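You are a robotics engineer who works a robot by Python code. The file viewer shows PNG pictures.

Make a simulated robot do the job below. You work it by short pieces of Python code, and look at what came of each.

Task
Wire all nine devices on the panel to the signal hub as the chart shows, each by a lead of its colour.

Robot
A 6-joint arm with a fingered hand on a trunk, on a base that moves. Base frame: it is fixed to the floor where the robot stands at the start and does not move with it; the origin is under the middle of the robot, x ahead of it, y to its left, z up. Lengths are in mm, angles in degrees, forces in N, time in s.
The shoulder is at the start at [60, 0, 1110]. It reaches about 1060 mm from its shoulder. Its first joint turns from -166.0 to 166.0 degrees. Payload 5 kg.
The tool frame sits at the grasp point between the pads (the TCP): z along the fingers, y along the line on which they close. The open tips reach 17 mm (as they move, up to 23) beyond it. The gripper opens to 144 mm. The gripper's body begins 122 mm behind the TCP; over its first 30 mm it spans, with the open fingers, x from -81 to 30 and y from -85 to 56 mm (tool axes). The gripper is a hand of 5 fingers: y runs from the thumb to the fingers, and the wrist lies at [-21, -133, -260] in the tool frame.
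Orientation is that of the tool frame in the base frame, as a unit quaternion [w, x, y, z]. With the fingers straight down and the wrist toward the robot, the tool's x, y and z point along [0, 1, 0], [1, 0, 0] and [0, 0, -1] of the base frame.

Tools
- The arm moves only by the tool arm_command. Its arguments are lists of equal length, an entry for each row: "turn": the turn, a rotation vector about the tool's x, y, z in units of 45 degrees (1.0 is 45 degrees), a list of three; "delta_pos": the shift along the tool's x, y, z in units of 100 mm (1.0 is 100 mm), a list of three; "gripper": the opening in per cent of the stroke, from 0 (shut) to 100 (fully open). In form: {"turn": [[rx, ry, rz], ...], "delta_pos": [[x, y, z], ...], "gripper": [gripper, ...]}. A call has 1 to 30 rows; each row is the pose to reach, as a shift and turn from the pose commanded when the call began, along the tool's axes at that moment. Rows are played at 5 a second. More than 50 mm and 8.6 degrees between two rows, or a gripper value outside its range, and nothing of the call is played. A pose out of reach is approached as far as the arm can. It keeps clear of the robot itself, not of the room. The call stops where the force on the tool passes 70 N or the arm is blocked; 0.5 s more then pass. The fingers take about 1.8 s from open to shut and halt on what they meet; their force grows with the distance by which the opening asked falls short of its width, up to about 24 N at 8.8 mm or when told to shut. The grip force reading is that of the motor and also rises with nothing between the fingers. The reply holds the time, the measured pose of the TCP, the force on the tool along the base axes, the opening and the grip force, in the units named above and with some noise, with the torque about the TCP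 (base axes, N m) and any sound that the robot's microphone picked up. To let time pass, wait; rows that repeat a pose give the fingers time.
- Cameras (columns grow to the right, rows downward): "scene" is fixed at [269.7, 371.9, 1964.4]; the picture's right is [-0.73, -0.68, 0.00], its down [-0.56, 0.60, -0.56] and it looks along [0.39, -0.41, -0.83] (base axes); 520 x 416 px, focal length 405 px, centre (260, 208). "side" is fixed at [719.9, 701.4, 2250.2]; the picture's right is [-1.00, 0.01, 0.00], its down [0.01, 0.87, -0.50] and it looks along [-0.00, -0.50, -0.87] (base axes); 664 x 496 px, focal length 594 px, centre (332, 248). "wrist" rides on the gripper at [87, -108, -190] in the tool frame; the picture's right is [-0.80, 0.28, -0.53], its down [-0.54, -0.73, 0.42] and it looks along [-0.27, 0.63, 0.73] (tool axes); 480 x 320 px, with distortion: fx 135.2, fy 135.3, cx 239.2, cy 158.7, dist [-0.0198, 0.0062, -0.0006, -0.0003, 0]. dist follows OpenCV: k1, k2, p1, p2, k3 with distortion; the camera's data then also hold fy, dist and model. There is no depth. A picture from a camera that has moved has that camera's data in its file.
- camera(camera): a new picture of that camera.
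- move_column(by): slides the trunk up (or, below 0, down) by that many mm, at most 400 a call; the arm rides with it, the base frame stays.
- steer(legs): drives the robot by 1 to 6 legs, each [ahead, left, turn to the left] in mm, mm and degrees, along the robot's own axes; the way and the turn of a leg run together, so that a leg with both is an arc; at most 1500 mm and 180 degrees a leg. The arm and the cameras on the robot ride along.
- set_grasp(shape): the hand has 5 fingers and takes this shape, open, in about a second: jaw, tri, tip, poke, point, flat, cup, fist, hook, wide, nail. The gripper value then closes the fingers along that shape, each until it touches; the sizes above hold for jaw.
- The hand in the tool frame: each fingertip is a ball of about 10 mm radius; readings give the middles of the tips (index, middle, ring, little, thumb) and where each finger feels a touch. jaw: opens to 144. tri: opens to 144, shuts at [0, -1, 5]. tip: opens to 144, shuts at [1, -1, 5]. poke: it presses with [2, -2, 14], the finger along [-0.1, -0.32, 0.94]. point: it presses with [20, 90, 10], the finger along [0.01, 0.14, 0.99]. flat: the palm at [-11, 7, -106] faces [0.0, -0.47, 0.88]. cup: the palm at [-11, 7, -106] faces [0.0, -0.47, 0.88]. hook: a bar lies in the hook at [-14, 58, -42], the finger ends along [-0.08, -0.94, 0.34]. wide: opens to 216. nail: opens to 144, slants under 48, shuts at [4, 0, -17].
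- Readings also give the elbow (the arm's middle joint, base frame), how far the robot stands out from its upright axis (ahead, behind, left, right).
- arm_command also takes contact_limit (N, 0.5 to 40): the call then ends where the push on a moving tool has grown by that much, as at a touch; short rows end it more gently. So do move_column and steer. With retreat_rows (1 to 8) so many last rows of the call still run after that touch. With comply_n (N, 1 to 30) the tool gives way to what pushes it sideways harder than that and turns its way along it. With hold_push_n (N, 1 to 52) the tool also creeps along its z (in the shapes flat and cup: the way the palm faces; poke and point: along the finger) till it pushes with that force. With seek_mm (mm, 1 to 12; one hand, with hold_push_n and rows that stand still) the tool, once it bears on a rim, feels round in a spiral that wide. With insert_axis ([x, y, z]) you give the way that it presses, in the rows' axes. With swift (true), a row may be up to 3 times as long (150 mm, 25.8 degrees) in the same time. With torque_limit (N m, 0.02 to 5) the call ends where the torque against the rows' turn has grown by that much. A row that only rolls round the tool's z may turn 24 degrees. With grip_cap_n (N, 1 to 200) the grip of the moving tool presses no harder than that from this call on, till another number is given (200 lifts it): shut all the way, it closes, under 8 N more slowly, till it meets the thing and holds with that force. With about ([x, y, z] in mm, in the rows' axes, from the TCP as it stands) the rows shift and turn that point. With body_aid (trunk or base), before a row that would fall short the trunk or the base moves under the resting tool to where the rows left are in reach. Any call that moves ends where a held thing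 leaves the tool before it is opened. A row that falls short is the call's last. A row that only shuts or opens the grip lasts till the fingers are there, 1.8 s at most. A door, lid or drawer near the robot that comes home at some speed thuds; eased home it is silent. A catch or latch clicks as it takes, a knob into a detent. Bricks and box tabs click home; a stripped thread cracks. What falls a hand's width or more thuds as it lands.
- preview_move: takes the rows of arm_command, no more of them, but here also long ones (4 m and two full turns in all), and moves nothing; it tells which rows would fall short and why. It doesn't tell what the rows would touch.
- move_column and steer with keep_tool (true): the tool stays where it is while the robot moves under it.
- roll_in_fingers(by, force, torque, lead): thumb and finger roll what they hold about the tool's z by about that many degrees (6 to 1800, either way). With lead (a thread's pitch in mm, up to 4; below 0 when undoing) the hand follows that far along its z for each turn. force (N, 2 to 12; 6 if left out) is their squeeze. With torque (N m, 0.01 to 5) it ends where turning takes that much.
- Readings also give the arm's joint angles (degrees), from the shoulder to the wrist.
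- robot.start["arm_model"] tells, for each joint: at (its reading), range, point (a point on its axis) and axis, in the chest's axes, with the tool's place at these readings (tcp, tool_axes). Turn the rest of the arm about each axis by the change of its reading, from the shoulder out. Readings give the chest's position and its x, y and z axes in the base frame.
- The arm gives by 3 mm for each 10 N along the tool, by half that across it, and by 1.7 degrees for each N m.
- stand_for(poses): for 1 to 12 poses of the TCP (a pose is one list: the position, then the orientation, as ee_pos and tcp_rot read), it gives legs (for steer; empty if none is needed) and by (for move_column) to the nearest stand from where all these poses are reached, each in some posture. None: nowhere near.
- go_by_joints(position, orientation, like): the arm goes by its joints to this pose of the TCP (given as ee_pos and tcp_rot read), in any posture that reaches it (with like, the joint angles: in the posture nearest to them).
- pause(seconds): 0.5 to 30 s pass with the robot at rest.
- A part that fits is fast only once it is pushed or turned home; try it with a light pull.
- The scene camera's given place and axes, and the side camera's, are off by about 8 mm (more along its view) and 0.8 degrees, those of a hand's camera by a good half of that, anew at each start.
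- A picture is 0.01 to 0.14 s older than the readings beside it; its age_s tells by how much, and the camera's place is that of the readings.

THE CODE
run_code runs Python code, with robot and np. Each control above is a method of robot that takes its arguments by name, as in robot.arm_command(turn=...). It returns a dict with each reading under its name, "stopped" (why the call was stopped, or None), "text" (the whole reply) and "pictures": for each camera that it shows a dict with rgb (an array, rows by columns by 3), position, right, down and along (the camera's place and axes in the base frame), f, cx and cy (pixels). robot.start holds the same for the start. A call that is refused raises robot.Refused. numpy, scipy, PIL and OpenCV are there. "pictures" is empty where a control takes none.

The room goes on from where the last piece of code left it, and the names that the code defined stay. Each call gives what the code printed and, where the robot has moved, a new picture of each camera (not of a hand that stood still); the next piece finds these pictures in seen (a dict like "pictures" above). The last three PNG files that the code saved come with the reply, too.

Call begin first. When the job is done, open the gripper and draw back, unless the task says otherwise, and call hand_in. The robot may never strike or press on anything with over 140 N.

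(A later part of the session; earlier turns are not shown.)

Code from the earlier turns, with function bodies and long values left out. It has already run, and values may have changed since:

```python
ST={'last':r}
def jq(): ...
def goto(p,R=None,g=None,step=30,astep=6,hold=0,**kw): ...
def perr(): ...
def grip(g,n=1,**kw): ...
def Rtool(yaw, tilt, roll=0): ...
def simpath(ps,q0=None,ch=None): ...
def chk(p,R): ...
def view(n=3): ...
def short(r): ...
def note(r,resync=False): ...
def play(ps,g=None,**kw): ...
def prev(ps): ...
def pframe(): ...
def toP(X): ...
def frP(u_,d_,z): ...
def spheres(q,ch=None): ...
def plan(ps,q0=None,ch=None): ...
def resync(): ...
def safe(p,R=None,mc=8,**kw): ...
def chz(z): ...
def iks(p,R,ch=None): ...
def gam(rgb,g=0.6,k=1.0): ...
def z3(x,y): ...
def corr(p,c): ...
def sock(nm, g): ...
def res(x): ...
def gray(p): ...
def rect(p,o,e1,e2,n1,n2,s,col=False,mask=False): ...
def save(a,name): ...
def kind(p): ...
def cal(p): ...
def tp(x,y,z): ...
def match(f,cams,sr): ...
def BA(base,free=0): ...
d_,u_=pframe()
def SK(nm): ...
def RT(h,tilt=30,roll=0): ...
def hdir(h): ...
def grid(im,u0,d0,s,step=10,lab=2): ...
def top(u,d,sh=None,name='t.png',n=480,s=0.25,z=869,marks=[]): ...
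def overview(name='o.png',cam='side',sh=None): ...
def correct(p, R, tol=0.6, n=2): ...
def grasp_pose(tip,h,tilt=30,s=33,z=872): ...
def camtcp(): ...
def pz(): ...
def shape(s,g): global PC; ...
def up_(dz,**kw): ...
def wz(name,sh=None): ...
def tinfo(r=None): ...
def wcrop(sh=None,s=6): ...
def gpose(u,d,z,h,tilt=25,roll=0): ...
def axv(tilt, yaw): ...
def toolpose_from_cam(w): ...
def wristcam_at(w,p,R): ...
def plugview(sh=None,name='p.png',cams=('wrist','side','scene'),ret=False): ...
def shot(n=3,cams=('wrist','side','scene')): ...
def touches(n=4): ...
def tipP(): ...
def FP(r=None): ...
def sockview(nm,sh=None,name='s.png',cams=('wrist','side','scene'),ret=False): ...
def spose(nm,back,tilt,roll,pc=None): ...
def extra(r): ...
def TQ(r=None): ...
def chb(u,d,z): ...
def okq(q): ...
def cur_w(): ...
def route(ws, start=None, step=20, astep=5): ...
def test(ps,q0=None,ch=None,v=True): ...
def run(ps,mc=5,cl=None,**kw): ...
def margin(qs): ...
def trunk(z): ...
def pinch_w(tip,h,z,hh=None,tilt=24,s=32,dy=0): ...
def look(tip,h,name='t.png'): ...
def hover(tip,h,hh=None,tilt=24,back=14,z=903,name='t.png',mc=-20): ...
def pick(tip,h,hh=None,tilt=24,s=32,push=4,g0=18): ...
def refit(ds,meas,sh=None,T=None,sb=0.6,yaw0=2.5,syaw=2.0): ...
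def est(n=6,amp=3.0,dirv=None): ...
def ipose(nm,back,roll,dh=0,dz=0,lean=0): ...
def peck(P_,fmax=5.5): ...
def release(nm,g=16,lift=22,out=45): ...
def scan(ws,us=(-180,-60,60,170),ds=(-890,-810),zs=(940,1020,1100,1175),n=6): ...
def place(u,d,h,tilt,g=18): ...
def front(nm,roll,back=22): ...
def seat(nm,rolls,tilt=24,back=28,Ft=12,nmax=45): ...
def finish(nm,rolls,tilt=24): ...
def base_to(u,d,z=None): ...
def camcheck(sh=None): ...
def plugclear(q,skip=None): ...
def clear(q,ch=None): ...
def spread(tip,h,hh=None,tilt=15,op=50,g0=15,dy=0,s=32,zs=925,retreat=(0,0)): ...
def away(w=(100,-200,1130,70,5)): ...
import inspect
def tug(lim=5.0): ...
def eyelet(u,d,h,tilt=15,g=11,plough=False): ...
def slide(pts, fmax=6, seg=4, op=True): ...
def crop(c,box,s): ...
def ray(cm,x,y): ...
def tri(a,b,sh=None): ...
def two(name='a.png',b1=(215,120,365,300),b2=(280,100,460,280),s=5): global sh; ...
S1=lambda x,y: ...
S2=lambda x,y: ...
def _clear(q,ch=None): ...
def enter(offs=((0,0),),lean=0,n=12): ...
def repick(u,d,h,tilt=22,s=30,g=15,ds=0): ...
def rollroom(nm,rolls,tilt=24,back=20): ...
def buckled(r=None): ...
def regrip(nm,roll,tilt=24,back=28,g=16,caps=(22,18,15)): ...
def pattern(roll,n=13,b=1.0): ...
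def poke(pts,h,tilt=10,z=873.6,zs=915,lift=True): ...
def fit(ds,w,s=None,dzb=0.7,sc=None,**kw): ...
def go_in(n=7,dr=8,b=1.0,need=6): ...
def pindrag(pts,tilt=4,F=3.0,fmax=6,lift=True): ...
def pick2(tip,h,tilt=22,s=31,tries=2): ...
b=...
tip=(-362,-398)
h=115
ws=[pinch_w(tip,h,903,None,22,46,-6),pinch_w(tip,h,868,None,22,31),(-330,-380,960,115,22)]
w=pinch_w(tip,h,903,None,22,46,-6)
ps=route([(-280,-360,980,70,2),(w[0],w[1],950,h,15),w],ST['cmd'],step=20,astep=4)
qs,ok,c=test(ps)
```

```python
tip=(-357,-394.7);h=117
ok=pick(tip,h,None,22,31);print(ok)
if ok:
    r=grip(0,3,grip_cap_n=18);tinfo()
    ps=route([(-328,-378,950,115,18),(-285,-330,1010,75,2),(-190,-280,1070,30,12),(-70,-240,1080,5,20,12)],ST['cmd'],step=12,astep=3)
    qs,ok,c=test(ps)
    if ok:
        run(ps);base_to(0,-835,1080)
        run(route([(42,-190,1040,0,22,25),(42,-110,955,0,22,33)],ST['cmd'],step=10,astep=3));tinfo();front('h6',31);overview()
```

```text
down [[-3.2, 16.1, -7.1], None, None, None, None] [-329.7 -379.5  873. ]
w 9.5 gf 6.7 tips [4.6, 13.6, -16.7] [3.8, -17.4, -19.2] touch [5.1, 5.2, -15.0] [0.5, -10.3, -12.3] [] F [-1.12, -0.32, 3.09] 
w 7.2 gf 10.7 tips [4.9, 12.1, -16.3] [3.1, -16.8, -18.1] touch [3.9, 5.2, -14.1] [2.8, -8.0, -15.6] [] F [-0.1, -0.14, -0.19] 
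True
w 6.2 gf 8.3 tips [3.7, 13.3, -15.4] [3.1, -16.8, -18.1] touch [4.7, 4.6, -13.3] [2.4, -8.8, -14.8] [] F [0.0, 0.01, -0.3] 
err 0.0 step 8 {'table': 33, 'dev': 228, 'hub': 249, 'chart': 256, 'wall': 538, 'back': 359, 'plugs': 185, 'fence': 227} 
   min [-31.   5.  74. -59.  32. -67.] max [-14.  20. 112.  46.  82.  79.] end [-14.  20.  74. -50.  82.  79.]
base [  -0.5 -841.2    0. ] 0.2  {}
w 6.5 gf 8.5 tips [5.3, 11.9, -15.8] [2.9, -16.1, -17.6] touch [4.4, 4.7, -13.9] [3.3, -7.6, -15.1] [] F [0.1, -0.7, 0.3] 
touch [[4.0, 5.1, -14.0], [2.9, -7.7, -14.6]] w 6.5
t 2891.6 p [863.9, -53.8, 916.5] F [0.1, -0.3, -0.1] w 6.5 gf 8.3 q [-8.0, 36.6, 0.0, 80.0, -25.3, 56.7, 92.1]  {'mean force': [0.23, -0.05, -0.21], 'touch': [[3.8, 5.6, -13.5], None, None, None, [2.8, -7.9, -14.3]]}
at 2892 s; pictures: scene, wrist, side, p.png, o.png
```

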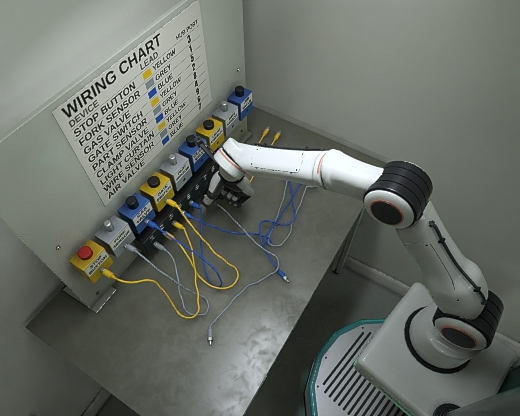

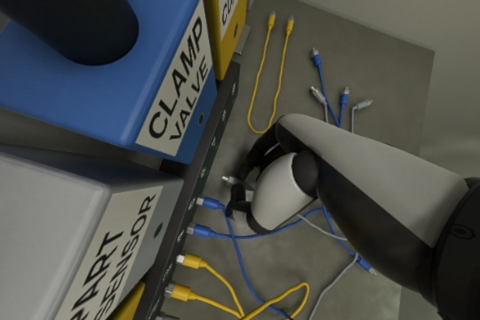

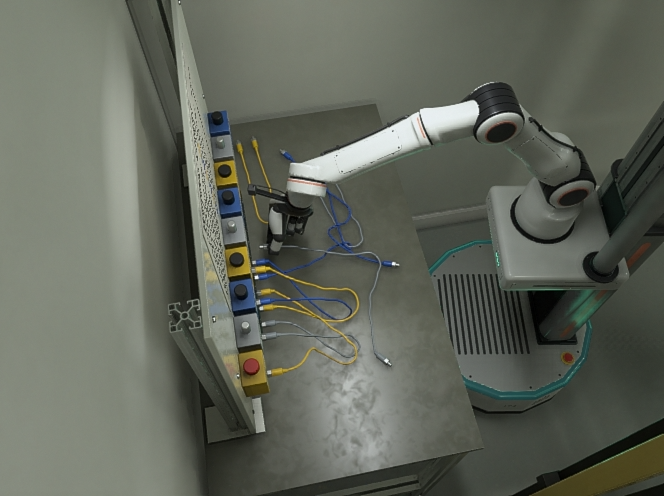

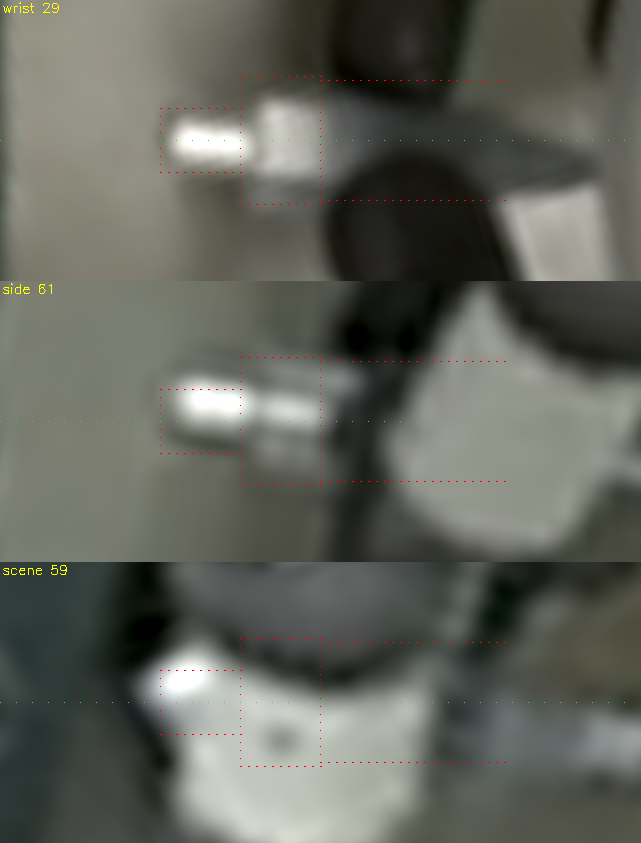

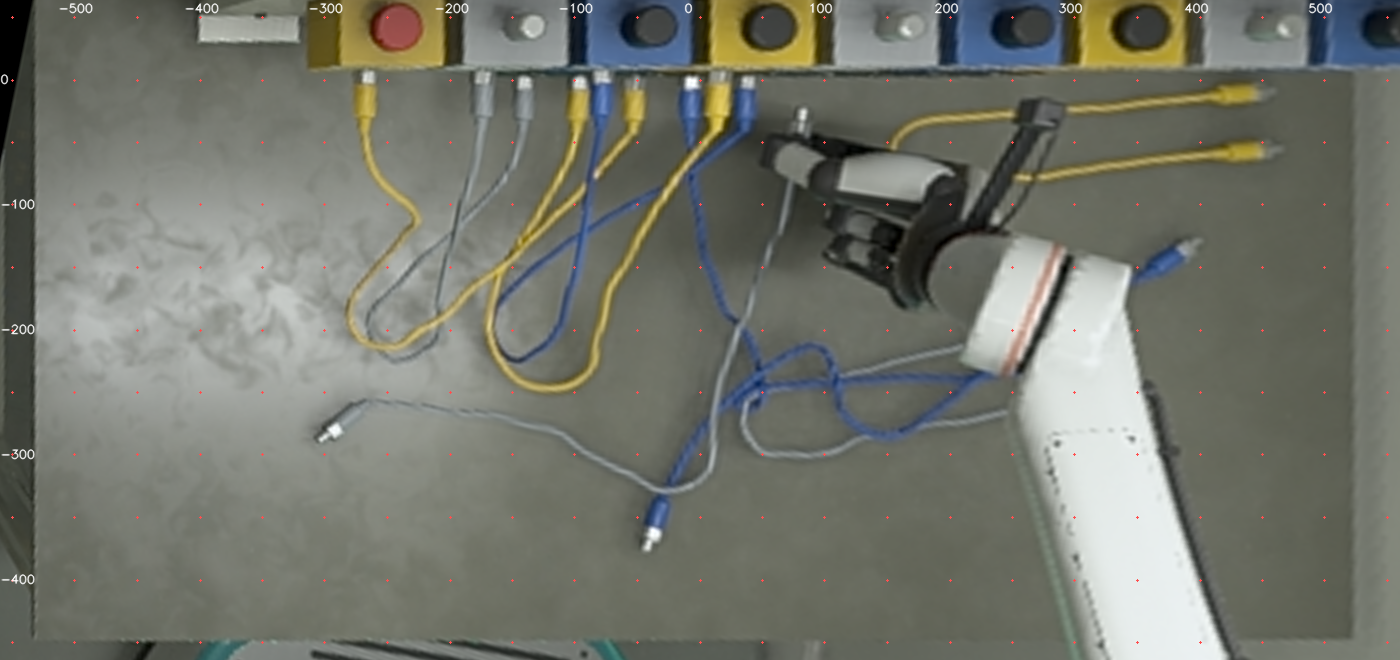

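```python
fit(1.5,[(5,0.0),(16,-1.0),(45,-2.8)],[(6,1.8),(16,0.5)],sc=[(2,2.5),(42,-3.0)],yaw0=2,syaw=2.5)
hit=go_in(n=4,b=0.5)
```

```text
dy,dz [-0.9 -3.2] bias [-0.2  0.2  0.3] tip [30.9 -4.1 -7. ] tilt 11.4 yaw 4.0
roll 29.0 lean 3 room 7.3
est [-0.1  0.3  0.6]
(0.0, 0.5) k 4.8 span 3.0 [-0.   0.2  0.2  0.4  1.4  1.   2.6  2.8  4.1  4.3  6.3] [-1.7 -6.3  0.1] 5.3
(0.0, 1.8) k 1.8 span 3.0 [0.7 1.6 3.5 4.  5.4 5.7] [-0.7 -5.7  0.7] 5.2
est [-0.2 -1.1  0.4]
(0.0, -0.8) k 1.8 span 2.4 [0.4 0.9 2.1 4.1 4.3 5.8] [ 1.3 -5.8  0.1] 5.2
(1.2, 1.2) k 2.4 span 2.4 [0.  0.3 0.9 3.8 2.7 4.9 6.6] [-0.2 -6.6 -0.4] 5.2
hit False [ 44.1  -1.7 931.8]
w 5.3 gf 8.2 tips [5.0, 10.8, -15.6] [3.4, -16.4, -18.3] touch [3.4, 3.7, -12.3] [0.6, -7.6, -9.3] [] F [-0.1, -0.1, 0.1]
at 2938 s; pictures: scene, wrist, side, s.png
```

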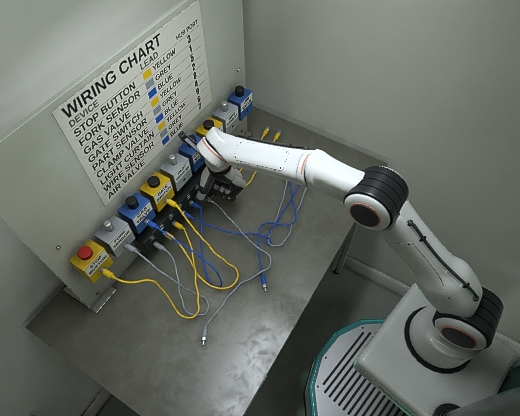

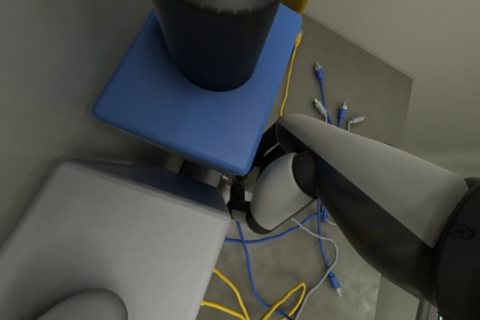

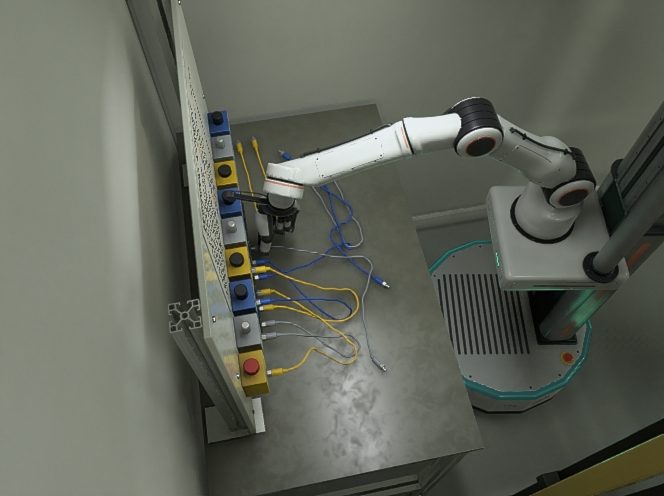

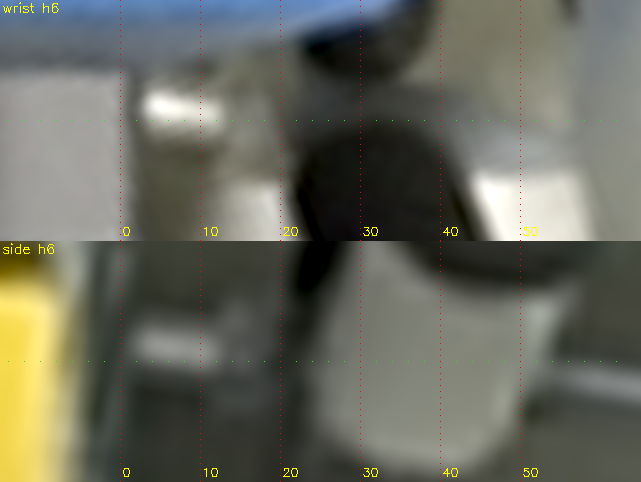

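```python
import textwrap
src=inspect.getsource(enter).replace("if span>3.3 or","if span>3.3 or k>4.1 or")
exec(src)
hit=enter([(0,0.5),(-1,0.5),(-0.8,-0.5),(-0.8,1.5),(1,0.2)],lean=3)
```

```text
est [ 0.2 -0.8  0.3]
(0, 0.5) k 1.2 span 2.4 [-0.   2.1  1.6  3.4  6.7] [-0.8 -6.7  1.2] 5.7
(-1, 0.5) k 1.8 span 2.4 [-0.2  0.7  1.4  3.3  4.   5.9] [ 0.3 -5.9  0.6] 3.6
est [ 0.1 -0.5  0.4]
(-0.8, -0.5) k 1.8 span 1.8 [-0.5 -0.2  0.5  2.7  4.   6.2] [-1.  -6.2  0.3] 3.7
(-0.8, 1.5) k 0.0 span 1.2 [0.  2.5 6. ] [-0.7 -6.  -0.4] 4.0
est [ 0.2 -0.3  0.3]
(1, 0.2) k 1.2 span 1.8 [ 0.3 -0.4  1.5  3.9  6. ] [-0.3 -6.   1.1] 3.9
hit False [ 43.5  -1.2 929.4]
w 4.1 gf 7.8 tips [4.7, 11.0, -14.2] [4.1, -15.8, -17.8] touch [3.9, 6.0, -11.4] [0.5, -8.3, -8.0] [] F [0.1, 0.0, -1.5]
at 2984 s; pictures: scene, wrist, side, s.png
```

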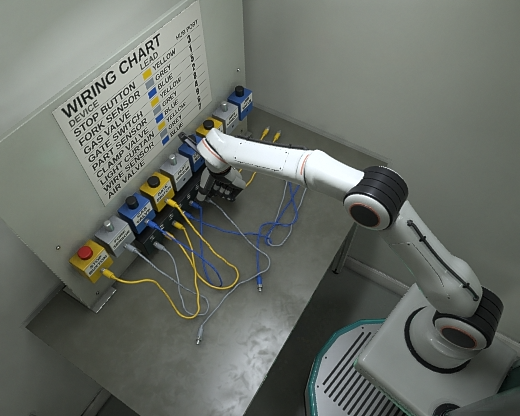

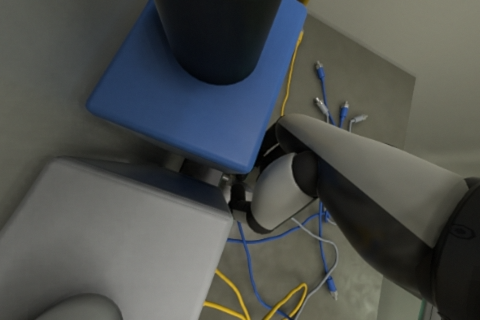

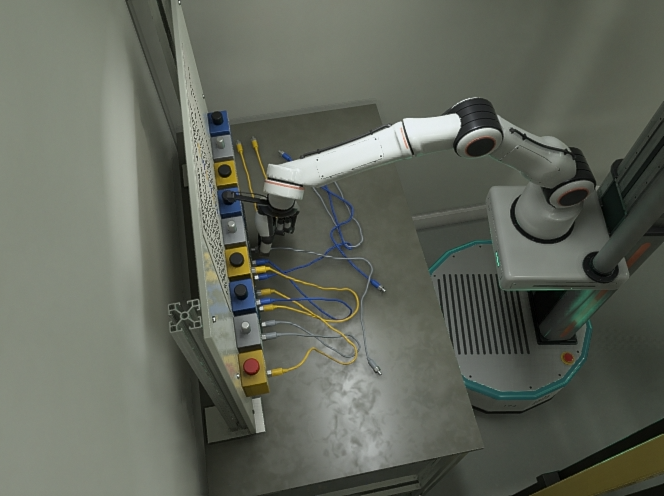

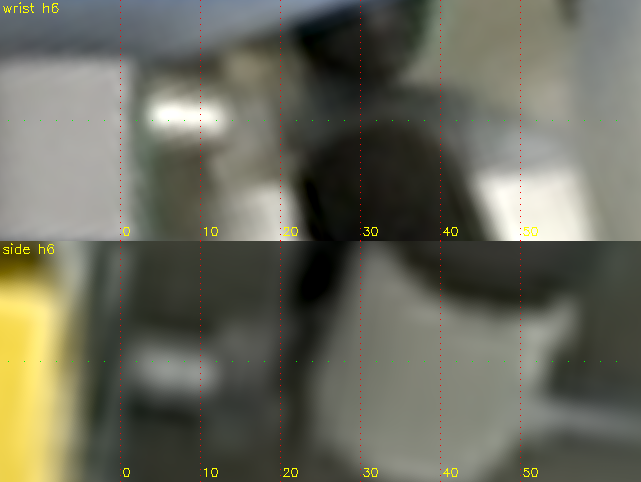

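```python
def remeasure(lean=3,back=28):
    nm,rl=ST['tgt'];P_=lambda:ipose(nm,back,rl,lean=lean)
    goto(*P_(),step=4,astep=2,hold=1);print(est(10,4,-d_));goto(*P_(),hold=1)
    ST['T']=touches(3);tinfo();shot(6);plugview()
remeasure()
```

```text
[ 0.3 -0.2 -0.1]
w 4.4 gf 7.6 tips [5.1, 12.2, -15.6] [4.1, -15.8, -17.8] touch [3.7, 4.8, -12.0] [1.9, -7.7, -8.0] [] F [-0.11, -0.38, -0.13]
at 2996 s; pictures: scene, wrist, side, p.png
```

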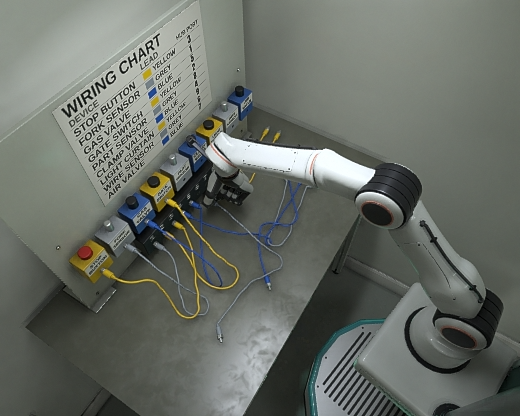

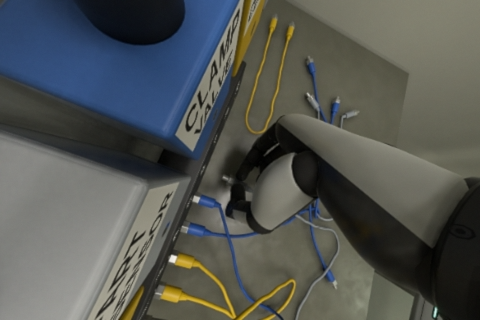

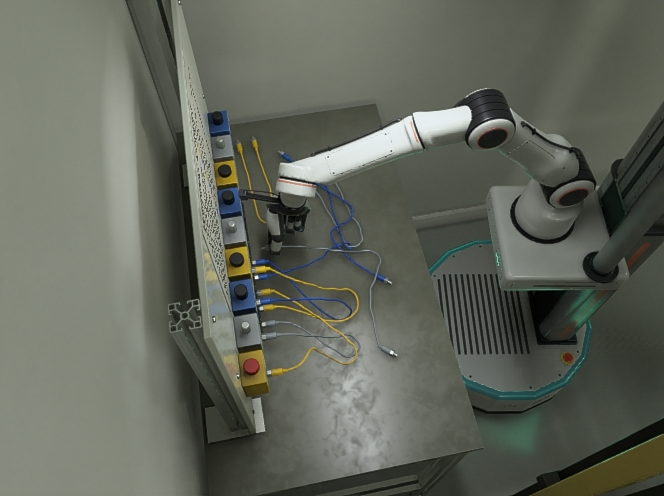

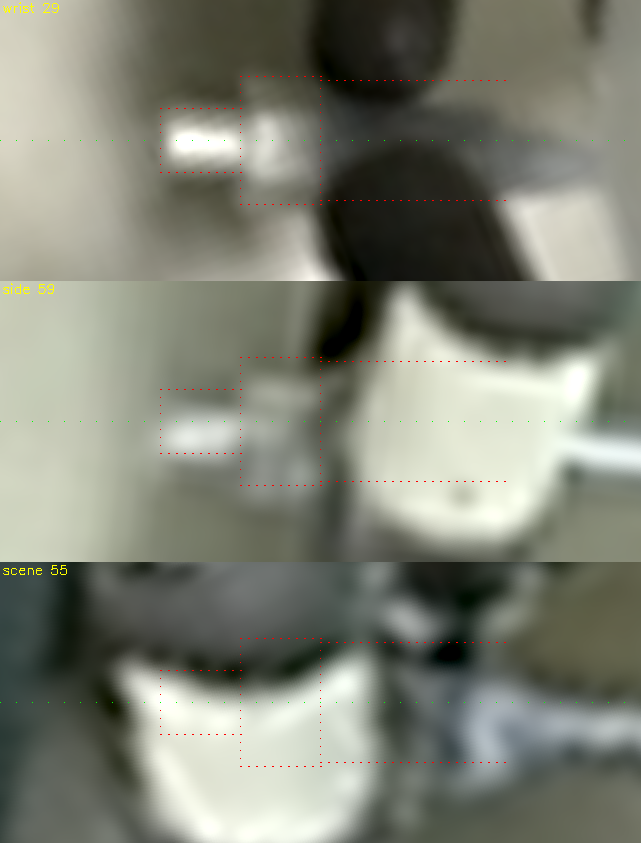

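```python
fit(0.8,[(5,-0.2),(15,-0.4),(44,-2.7)],[(5,-1.9),(15,-2.4)],sc=[(41,-4.0)],yaw0=2,syaw=2.5,dzb=-0.5)
hit=go_in(n=3,b=0.5,need=5)
```

```text
dy,dz [1.7 2.4] bias [-0.  -0.2 -0.2] tip [29.8 -2.3 -4.8] tilt 9.0 yaw 1.1
roll 29.0 lean 3 room 4.3
Traceback (most recent call last):
  File "code188", line 2, in <module>
    hit=go_in(n=3,b=0.5,need=5)
  File "code153", line 13, in go_in
    if m<need: raise RuntimeError('too tight')
               ^^^^^^^^^^^^^^^^^^^^^^^^^^^^^^^
RuntimeError: too tight
at 2996 s; pictures: none, as the robot has not moved
```

```python
exec(inspect.getsource(go_in).replace('(0,1.5,3)','(0,1.5,3,5)'))
hit=go_in(n=3,b=0.5,need=6)
```

```text
roll 29.0 lean 5 room 9.2
est [0.2 0.5 0.1]
(0.0, 0.5) k 6.0 span 4.8 [-0.1 -0.1  1.3  0.4  0.5  1.8  1.8  2.7  3.4  4.5  4.5  4.9  6.4] [-3.5 -6.4  2.5] 4.4
hit True [ 43.1   4.5 929.7]
w 4.4 gf 18.6 tips [5.1, 12.2, -15.6] [3.0, -16.5, -16.8] touch [0.9, 5.3, -8.8] [7.5, -9.1, -7.4] [] F [-6.9, 2.19, 2.45]
at 3018 s; pictures: scene, wrist, side, s.png
```

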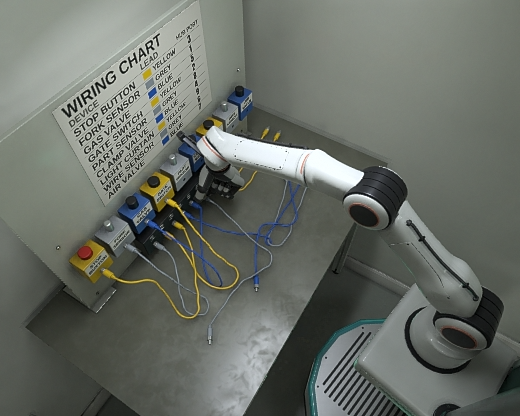

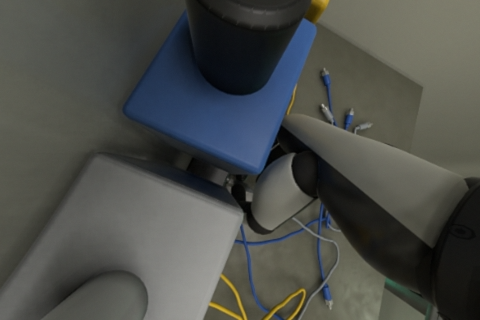

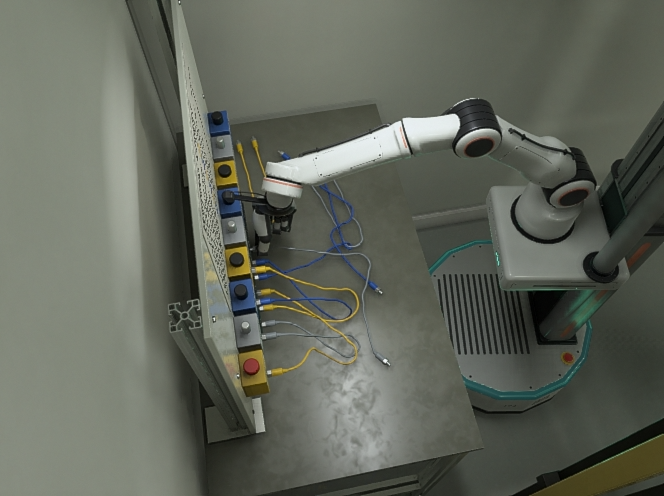

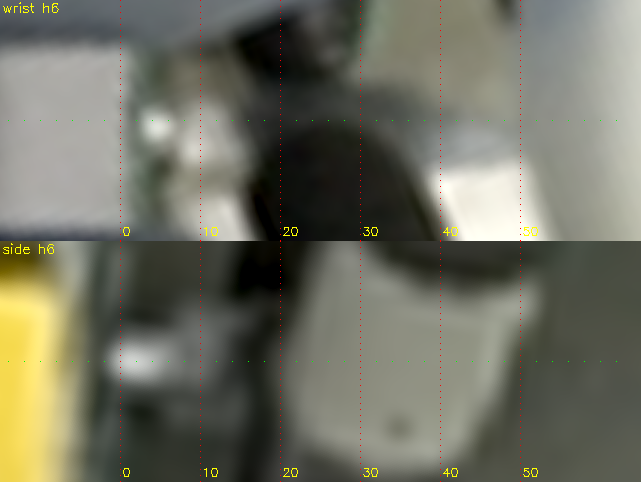

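```python
rollroom('h6',[32,42,52])
if finish('h6',[32,41,50]): away((-250,-400,1130,10,10))
```

```text
h6 32 0.0 {'dev': 16, 'hub': 12, 'chart': 43, 'plugs': 14, 'table': 44}
h6 42 0.0 {'dev': 10, 'hub': 12, 'chart': 44, 'plugs': 20, 'table': 37}
h6 52 0.0 {'dev': 13, 'hub': 12, 'chart': 43, 'plugs': 27, 'table': 28}
est [-0.4 -0.4  0.6]
pre [ 0.2 -0.6  0.4] None w 7.4 gf 18.3 tips [4.5, 13.0, -16.0] [2.8, -16.0, -18.2] touch [4.0, 6.8, -14.5] [1.9, -7.6, -16.7] [] F [-0.3, -0.13, -0.05] 
32:1.3/2 32:2.6/4 32:3.9/9 41:4.7/9 50:5.5/9 41:6.2/11 32:6.4/11 41:6.6/11 50:6.9/12 41:6.9/11 32:7.1/11 41:7.3/9 50:8.0/9 41:8.8/8 SNAP 32:9.7/9 41:10.5/11 50:10.9/8 41:11.8/12 32:11.9/10
o [ 0.7 11.9  1.9] F [  0.6 -10.2   2.3] w 7.8
tug held 5.3 N at 6.2 mm, push again -9.5 {}
DONE ['d1', 'h1', 'd2', 'h2', 'h3', 'd3', 'h4', 'h5', 'd4', 'h6']
at 3069 s; pictures: scene, wrist, side, s.png, o.png
```

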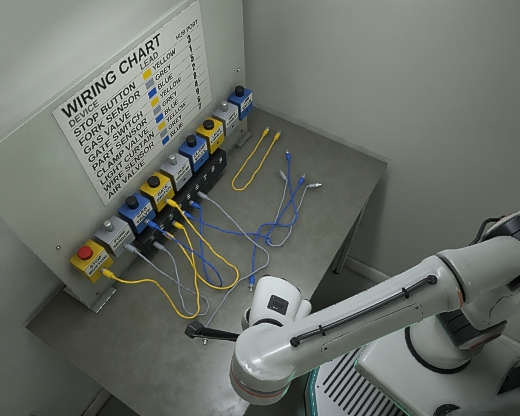

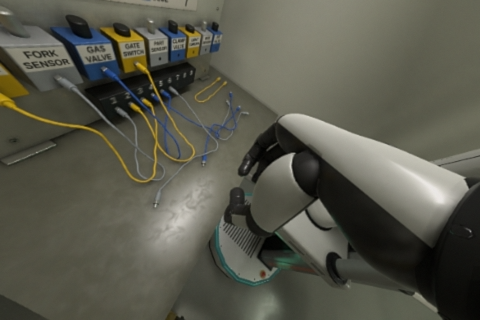

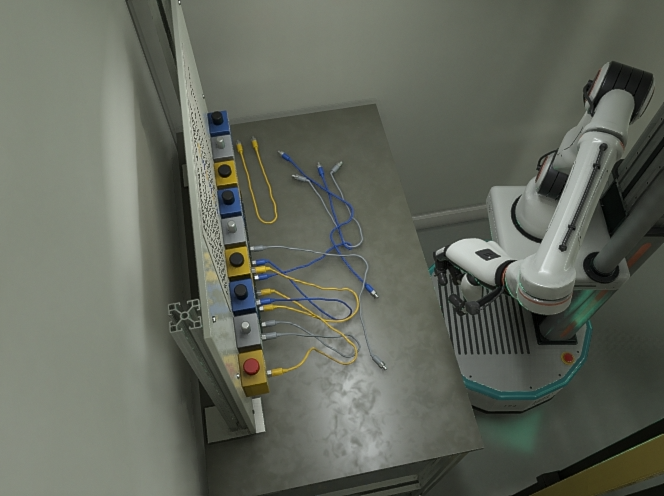

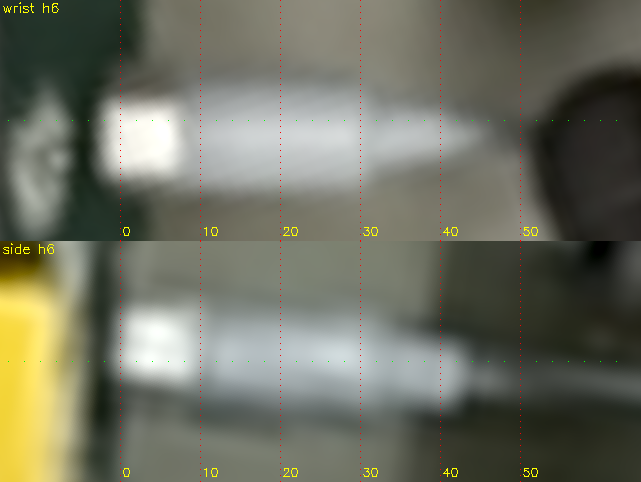

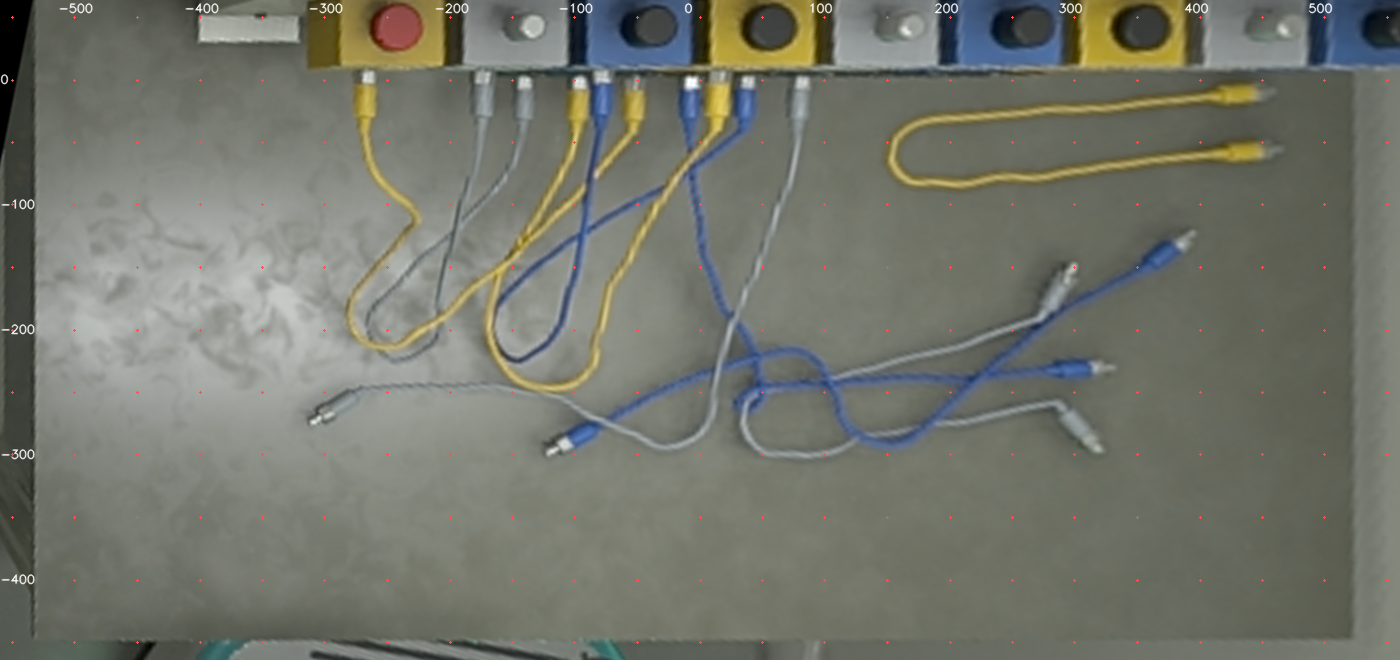

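```python
tip=(396,-122);h=-52
ws=[pinch_w(tip,h,903,None,22,46,-6),pinch_w(tip,h,868,None,22,31),(370,-145,960,-52,22)]
o=scan(ws,us=(0,80,170),ds=(-840,),zs=(1000,1080,1150),n=4)
run(route([(100,-300,1050,-10,15)],ST['cmd'],step=25,astep=6))
base_to(110,-830,1080)
w=ws[0]
ps=route([(300,-200,1000,-35,22),(w[0],w[1],950,h,22),w],ST['cmd'],step=20,astep=4)
qs,ok,c=test(ps+route([w,ws[1]]))
if ok:
    run(ps,mc=5);est(3);look(tip,h)
```

```text
(42, 80, -840, 1000, [-3.0, 45.0, 65.0, -73.0, 104.0, 117.0], [-2.0, 43.0, 60.0, -76.0, 111.0, 109.0])
(41, 0, -840, 1080, [4.0, 53.0, 63.0, -70.0, 93.0, 121.0], [5.0, 50.0, 59.0, -72.0, 99.0, 114.0])
(39, 170, -840, 1000, [-10.0, 44.0, 67.0, -73.0, 110.0, 121.0], [-9.0, 41.0, 63.0, -77.0, 116.0, 112.0])
(38, 80, -840, 1080, [-3.0, 50.0, 68.0, -70.0, 96.0, 126.0], [-2.0, 47.0, 65.0, -72.0, 101.0, 119.0])
base [ 109.9 -831.6    0. ] -0.1  {}
err 0.0 step 6 {'table': 4, 'dev': 22, 'hub': 95, 'chart': 69, 'wall': 133, 'back': 172, 'plugs': 167, 'fence': 557} 
   min [-30.   5.  70. -71.  87. 115.] max [ -4.  52. 113. -67. 101. 130.] end [ -4.  52.  70. -68.  93. 130.]
at 3084 s; pictures: scene, wrist, side, t.png
```

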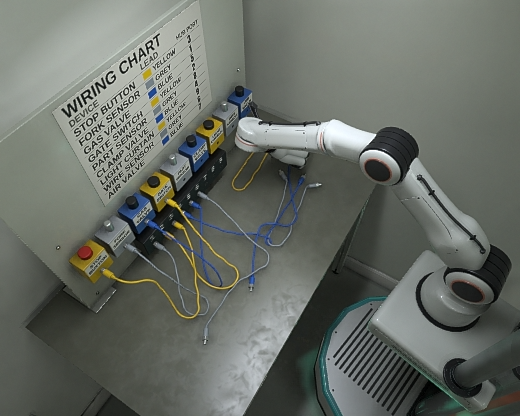

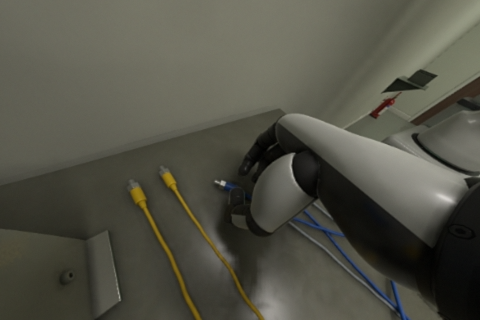

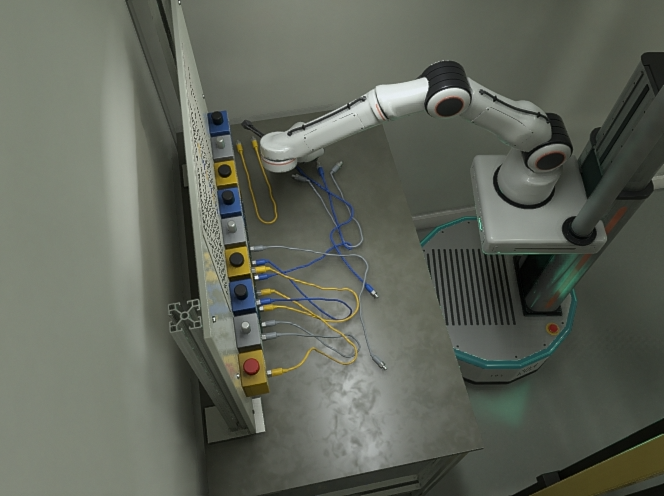

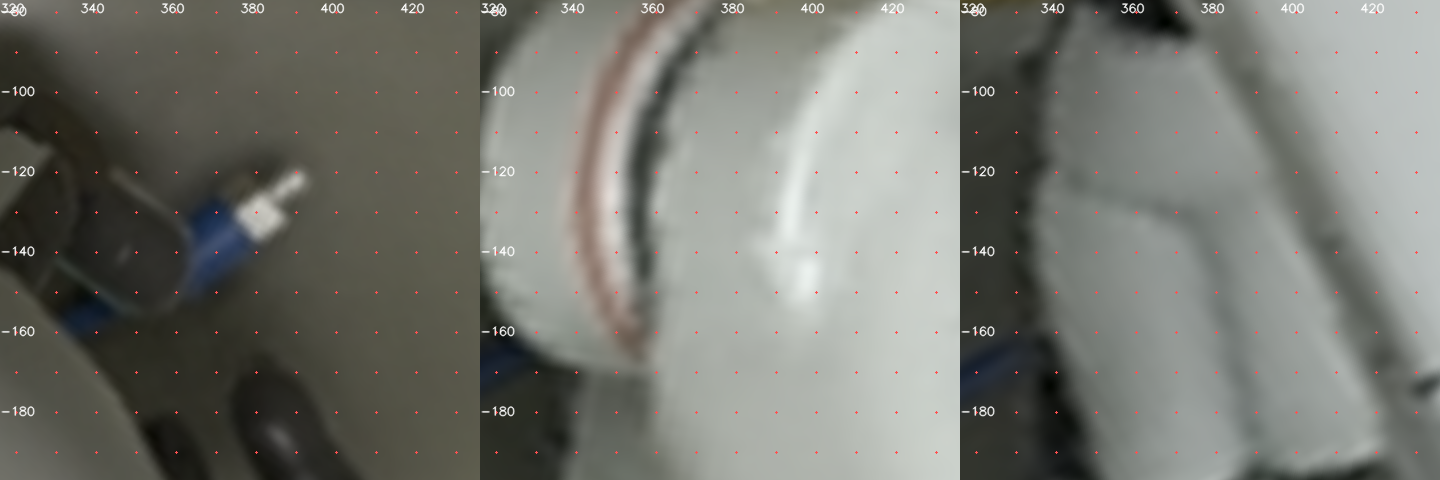

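```python
tip=(392,-120);h=-51
ok=pick(tip,h,None,25,31);print(ok)
if ok:
    r=grip(0,3,grip_cap_n=18);tinfo()
    ps=route([(362,-150,940,-48,25),(270,-150,1000,-20,25,15),(160,-130,985,0,25,30),(84,-100,950,0,25,35)],ST['cmd'],step=10,astep=3)
    qs,ok,c=test(ps)
    if ok:
        run(ps);tinfo();front('h7',37);overview()
```

```text
down [[-2.6, 16.5, -7.0], None, None, None, [-1.2, -15.6, -6.3]] [ 367.3 -139.9  872.1]
w 9.3 gf 7.2 tips [4.6, 13.4, -16.2] [4.6, -16.6, -19.8] touch [4.5, 6.1, -13.2] [1.2, -11.2, -14.3] [] F [0.15, 0.54, 3.11] 
w 7.4 gf 10.8 tips [4.7, 12.2, -16.6] [2.5, -17.1, -18.7] touch [3.7, 4.6, -14.4] [2.2, -7.9, -15.3] [] F [0.23, 0.1, -0.18] 
True
w 7.3 gf 8.3 tips [4.7, 12.7, -15.0] [2.5, -17.1, -18.7] touch [3.9, 5.1, -14.2] [2.0, -7.9, -14.4] [] F [-0.14, 0.09, 0.02] 
err 0.0 step 3 {'table': 31, 'dev': 34, 'hub': 92, 'chart': 80, 'wall': 138, 'back': 183, 'plugs': 61, 'fence': 662} 
   min [-13.  17.  75. -71.  44.  97.] max [ -5.  47. 103. -20.  92. 134.] end [-13.  24.  98. -20.  44. 102.]
w 6.7 gf 8.1 tips [4.7, 12.7, -15.0] [2.5, -17.1, -18.7] touch [3.9, 4.8, -14.1] [1.5, -8.0, -15.2] [] F [1.0, 0.3, 0.3] 
touch [[3.8, 4.7, -14.0], [2.0, -7.9, -15.1]] w 6.1
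t 3115.1 p [875.5, -92.6, 918.3] F [0.8, 0.4, -0.3] w 6.1 gf 8.5 q [-12.5, 33.6, 0.0, 85.6, -18.4, 50.9, 98.1]  {'mean force': [-0.14, -0.38, 0.31], 'touch': [[4.4, 4.4, -13.9], None, None, None, [2.2, -7.7, -14.7]]}
at 3116 s; pictures: scene, wrist, side, p.png, o.png
```

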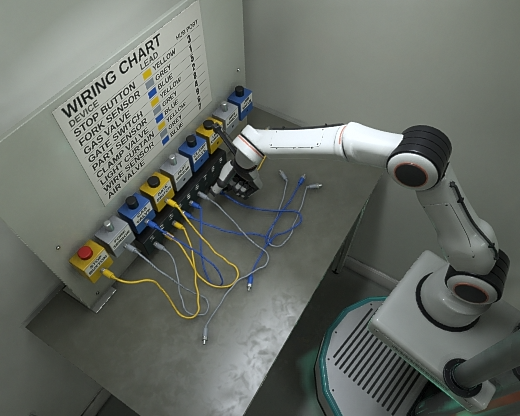

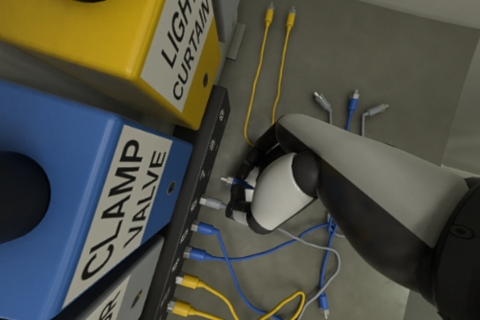

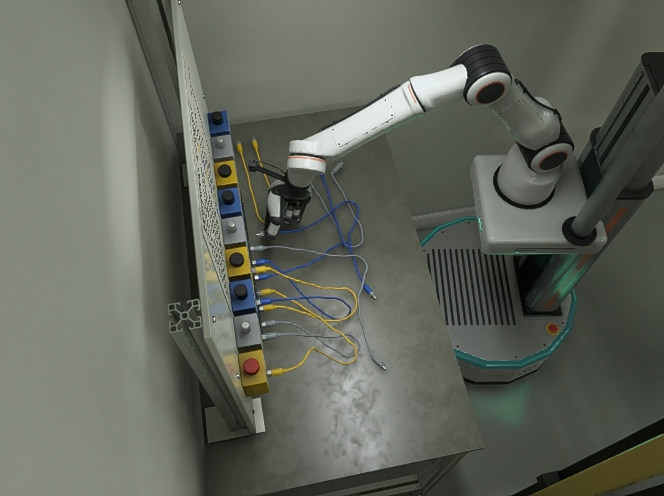

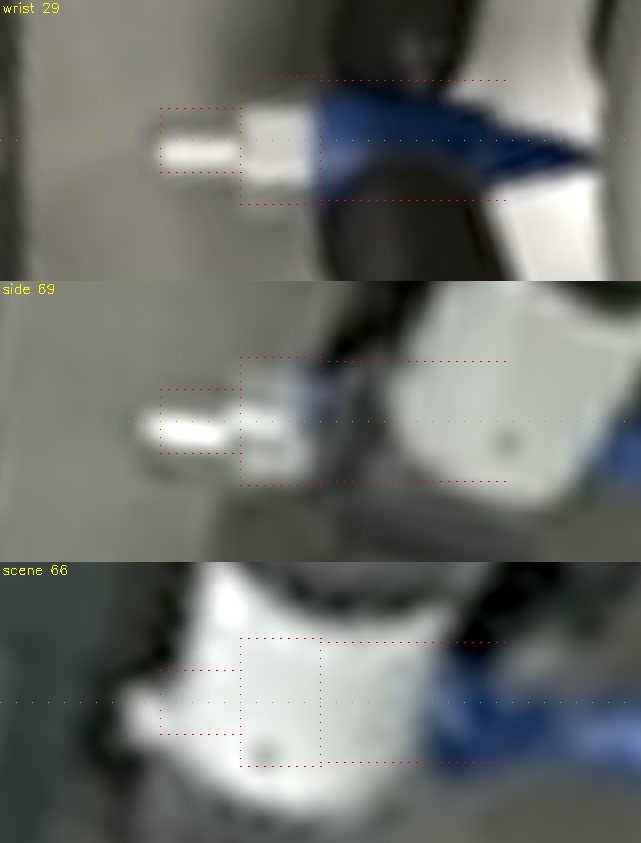

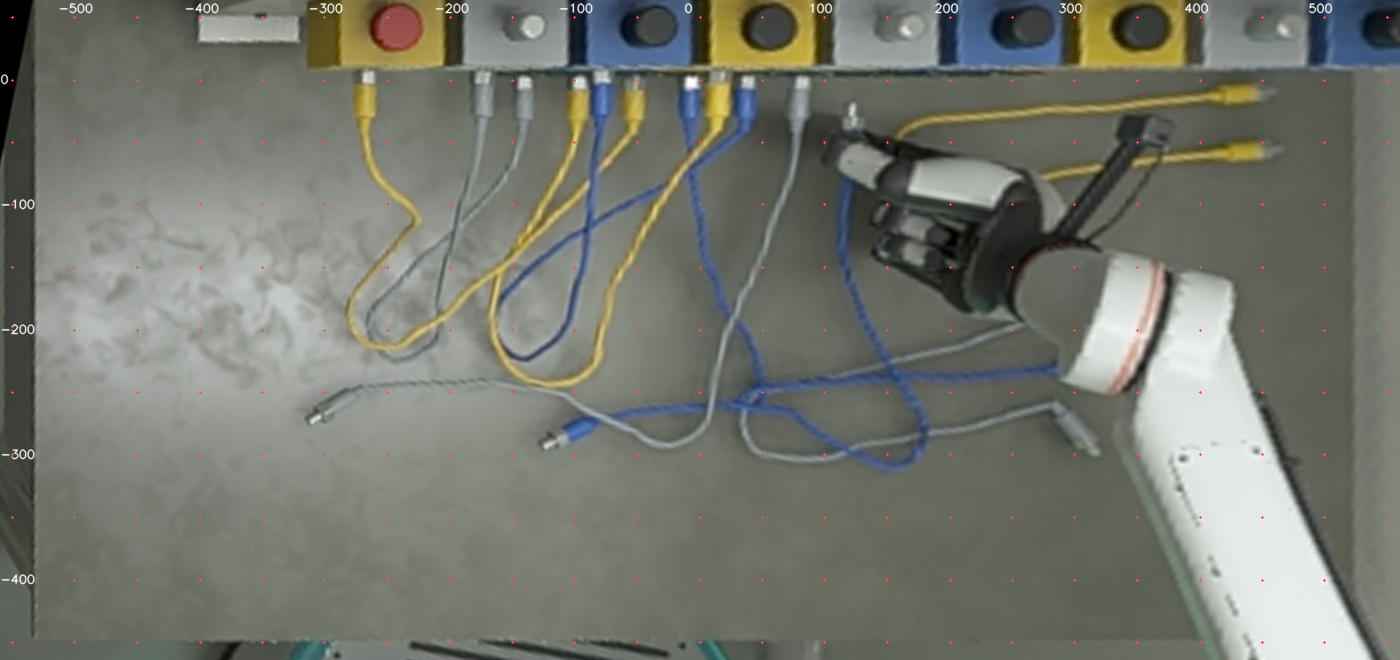

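```python
fit(-0.6,[(4,-1.5),(14,-1.1),(20,-1.2),(44,-1.5)],[(3,-1.1),(13,-0.7)],sc=[(-2,-1.5),(38,-2.3)],yaw0=2.5,syaw=2.5)
hit=go_in(n=3,b=0.5)
```

```text
dy,dz [-0.9  0.8] bias [-0.1  0.2 -0.4] tip [30.4 -3.8 -0.6] tilt 23.1 yaw 3.4
roll 37.0 lean 0 room 14.5
est [ 0.  1. -0.]
(0.07, 0.5) k 6.0 span 4.8 [-0.1  0.4  0.6  0.6 -0.1  1.2  2.2  3.3  4.3  4.4  4.6  5.5  7.5] [-1.9 -7.5 -0.7] 4.6
hit True [ 84.9   4.8 928.9]
w 4.6 gf 18.0 tips [6.3, 11.4, -15.7] [3.9, -16.1, -18.2] touch [4.2, 5.0, -12.2] [7.2, -8.4, -9.8] [] F [-7.72, 0.47, -0.7]
at 3135 s; pictures: scene, wrist, side, s.png
```

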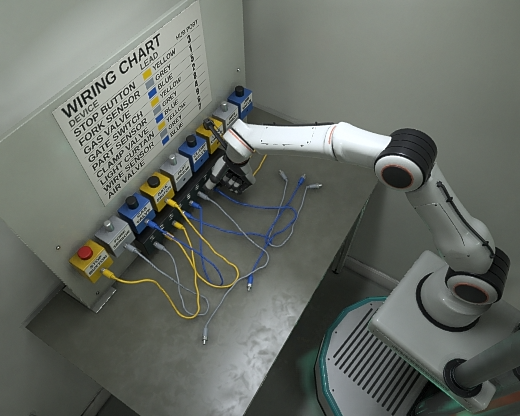

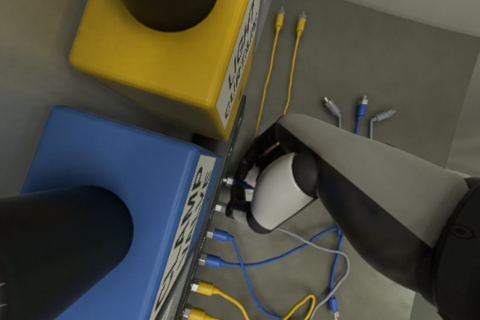

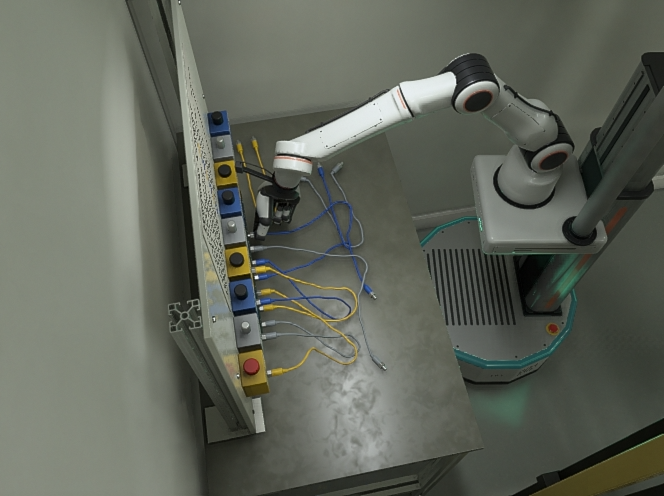

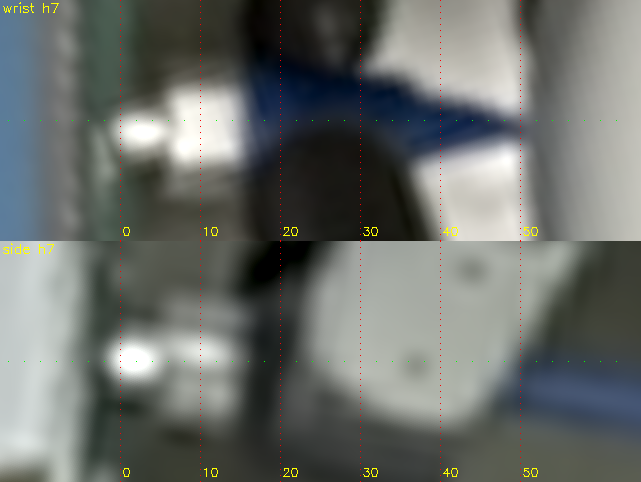

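```python
o=rollroom('h7',[32,41,50])
if min(o.values())>4 and finish('h7',[32,41,50]): away((-100,-400,1130,0,10))
```

```text
h7 32 0.0 {'dev': 13, 'hub': 12, 'chart': 44, 'plugs': 14, 'table': 44}
h7 41 0.0 {'dev': 17, 'hub': 12, 'chart': 44, 'plugs': 20, 'table': 37}
h7 50 0.0 {'dev': 6, 'hub': 12, 'chart': 44, 'plugs': 25, 'table': 30}
est [ 1.  -1.5 -0.2]
pre [ 0.2 -0.4 -1. ] None w 8.2 gf 18.3 tips [3.9, 12.6, -16.2] [3.1, -17.5, -18.1] touch [5.1, 5.8, -16.4] [3.3, -8.5, -17.3] [] F [0.46, -0.15, 0.15] 
32:1.3/0 32:2.6/2 32:3.9/6 41:5.2/9 50:5.9/10 41:6.4/10 32:6.8/8 41:7.9/11 50:8.1/9 SNAP 41:8.8/10 32:9.4/10 41:10.0/10 50:10.4/10 41:11.0/11 32:11.3/11
o [ 0.8 11.3  0.8] F [  0.2 -11.2   2.8] w 8.8
tug held 5.6 N at 7.6 mm, push again -9.1 {}
DONE ['d1', 'h1', 'd2', 'h2', 'h3', 'd3', 'h4', 'h5', 'd4', 'h6', 'h7']
at 3184 s; pictures: scene, wrist, side, s.png, o.png
```

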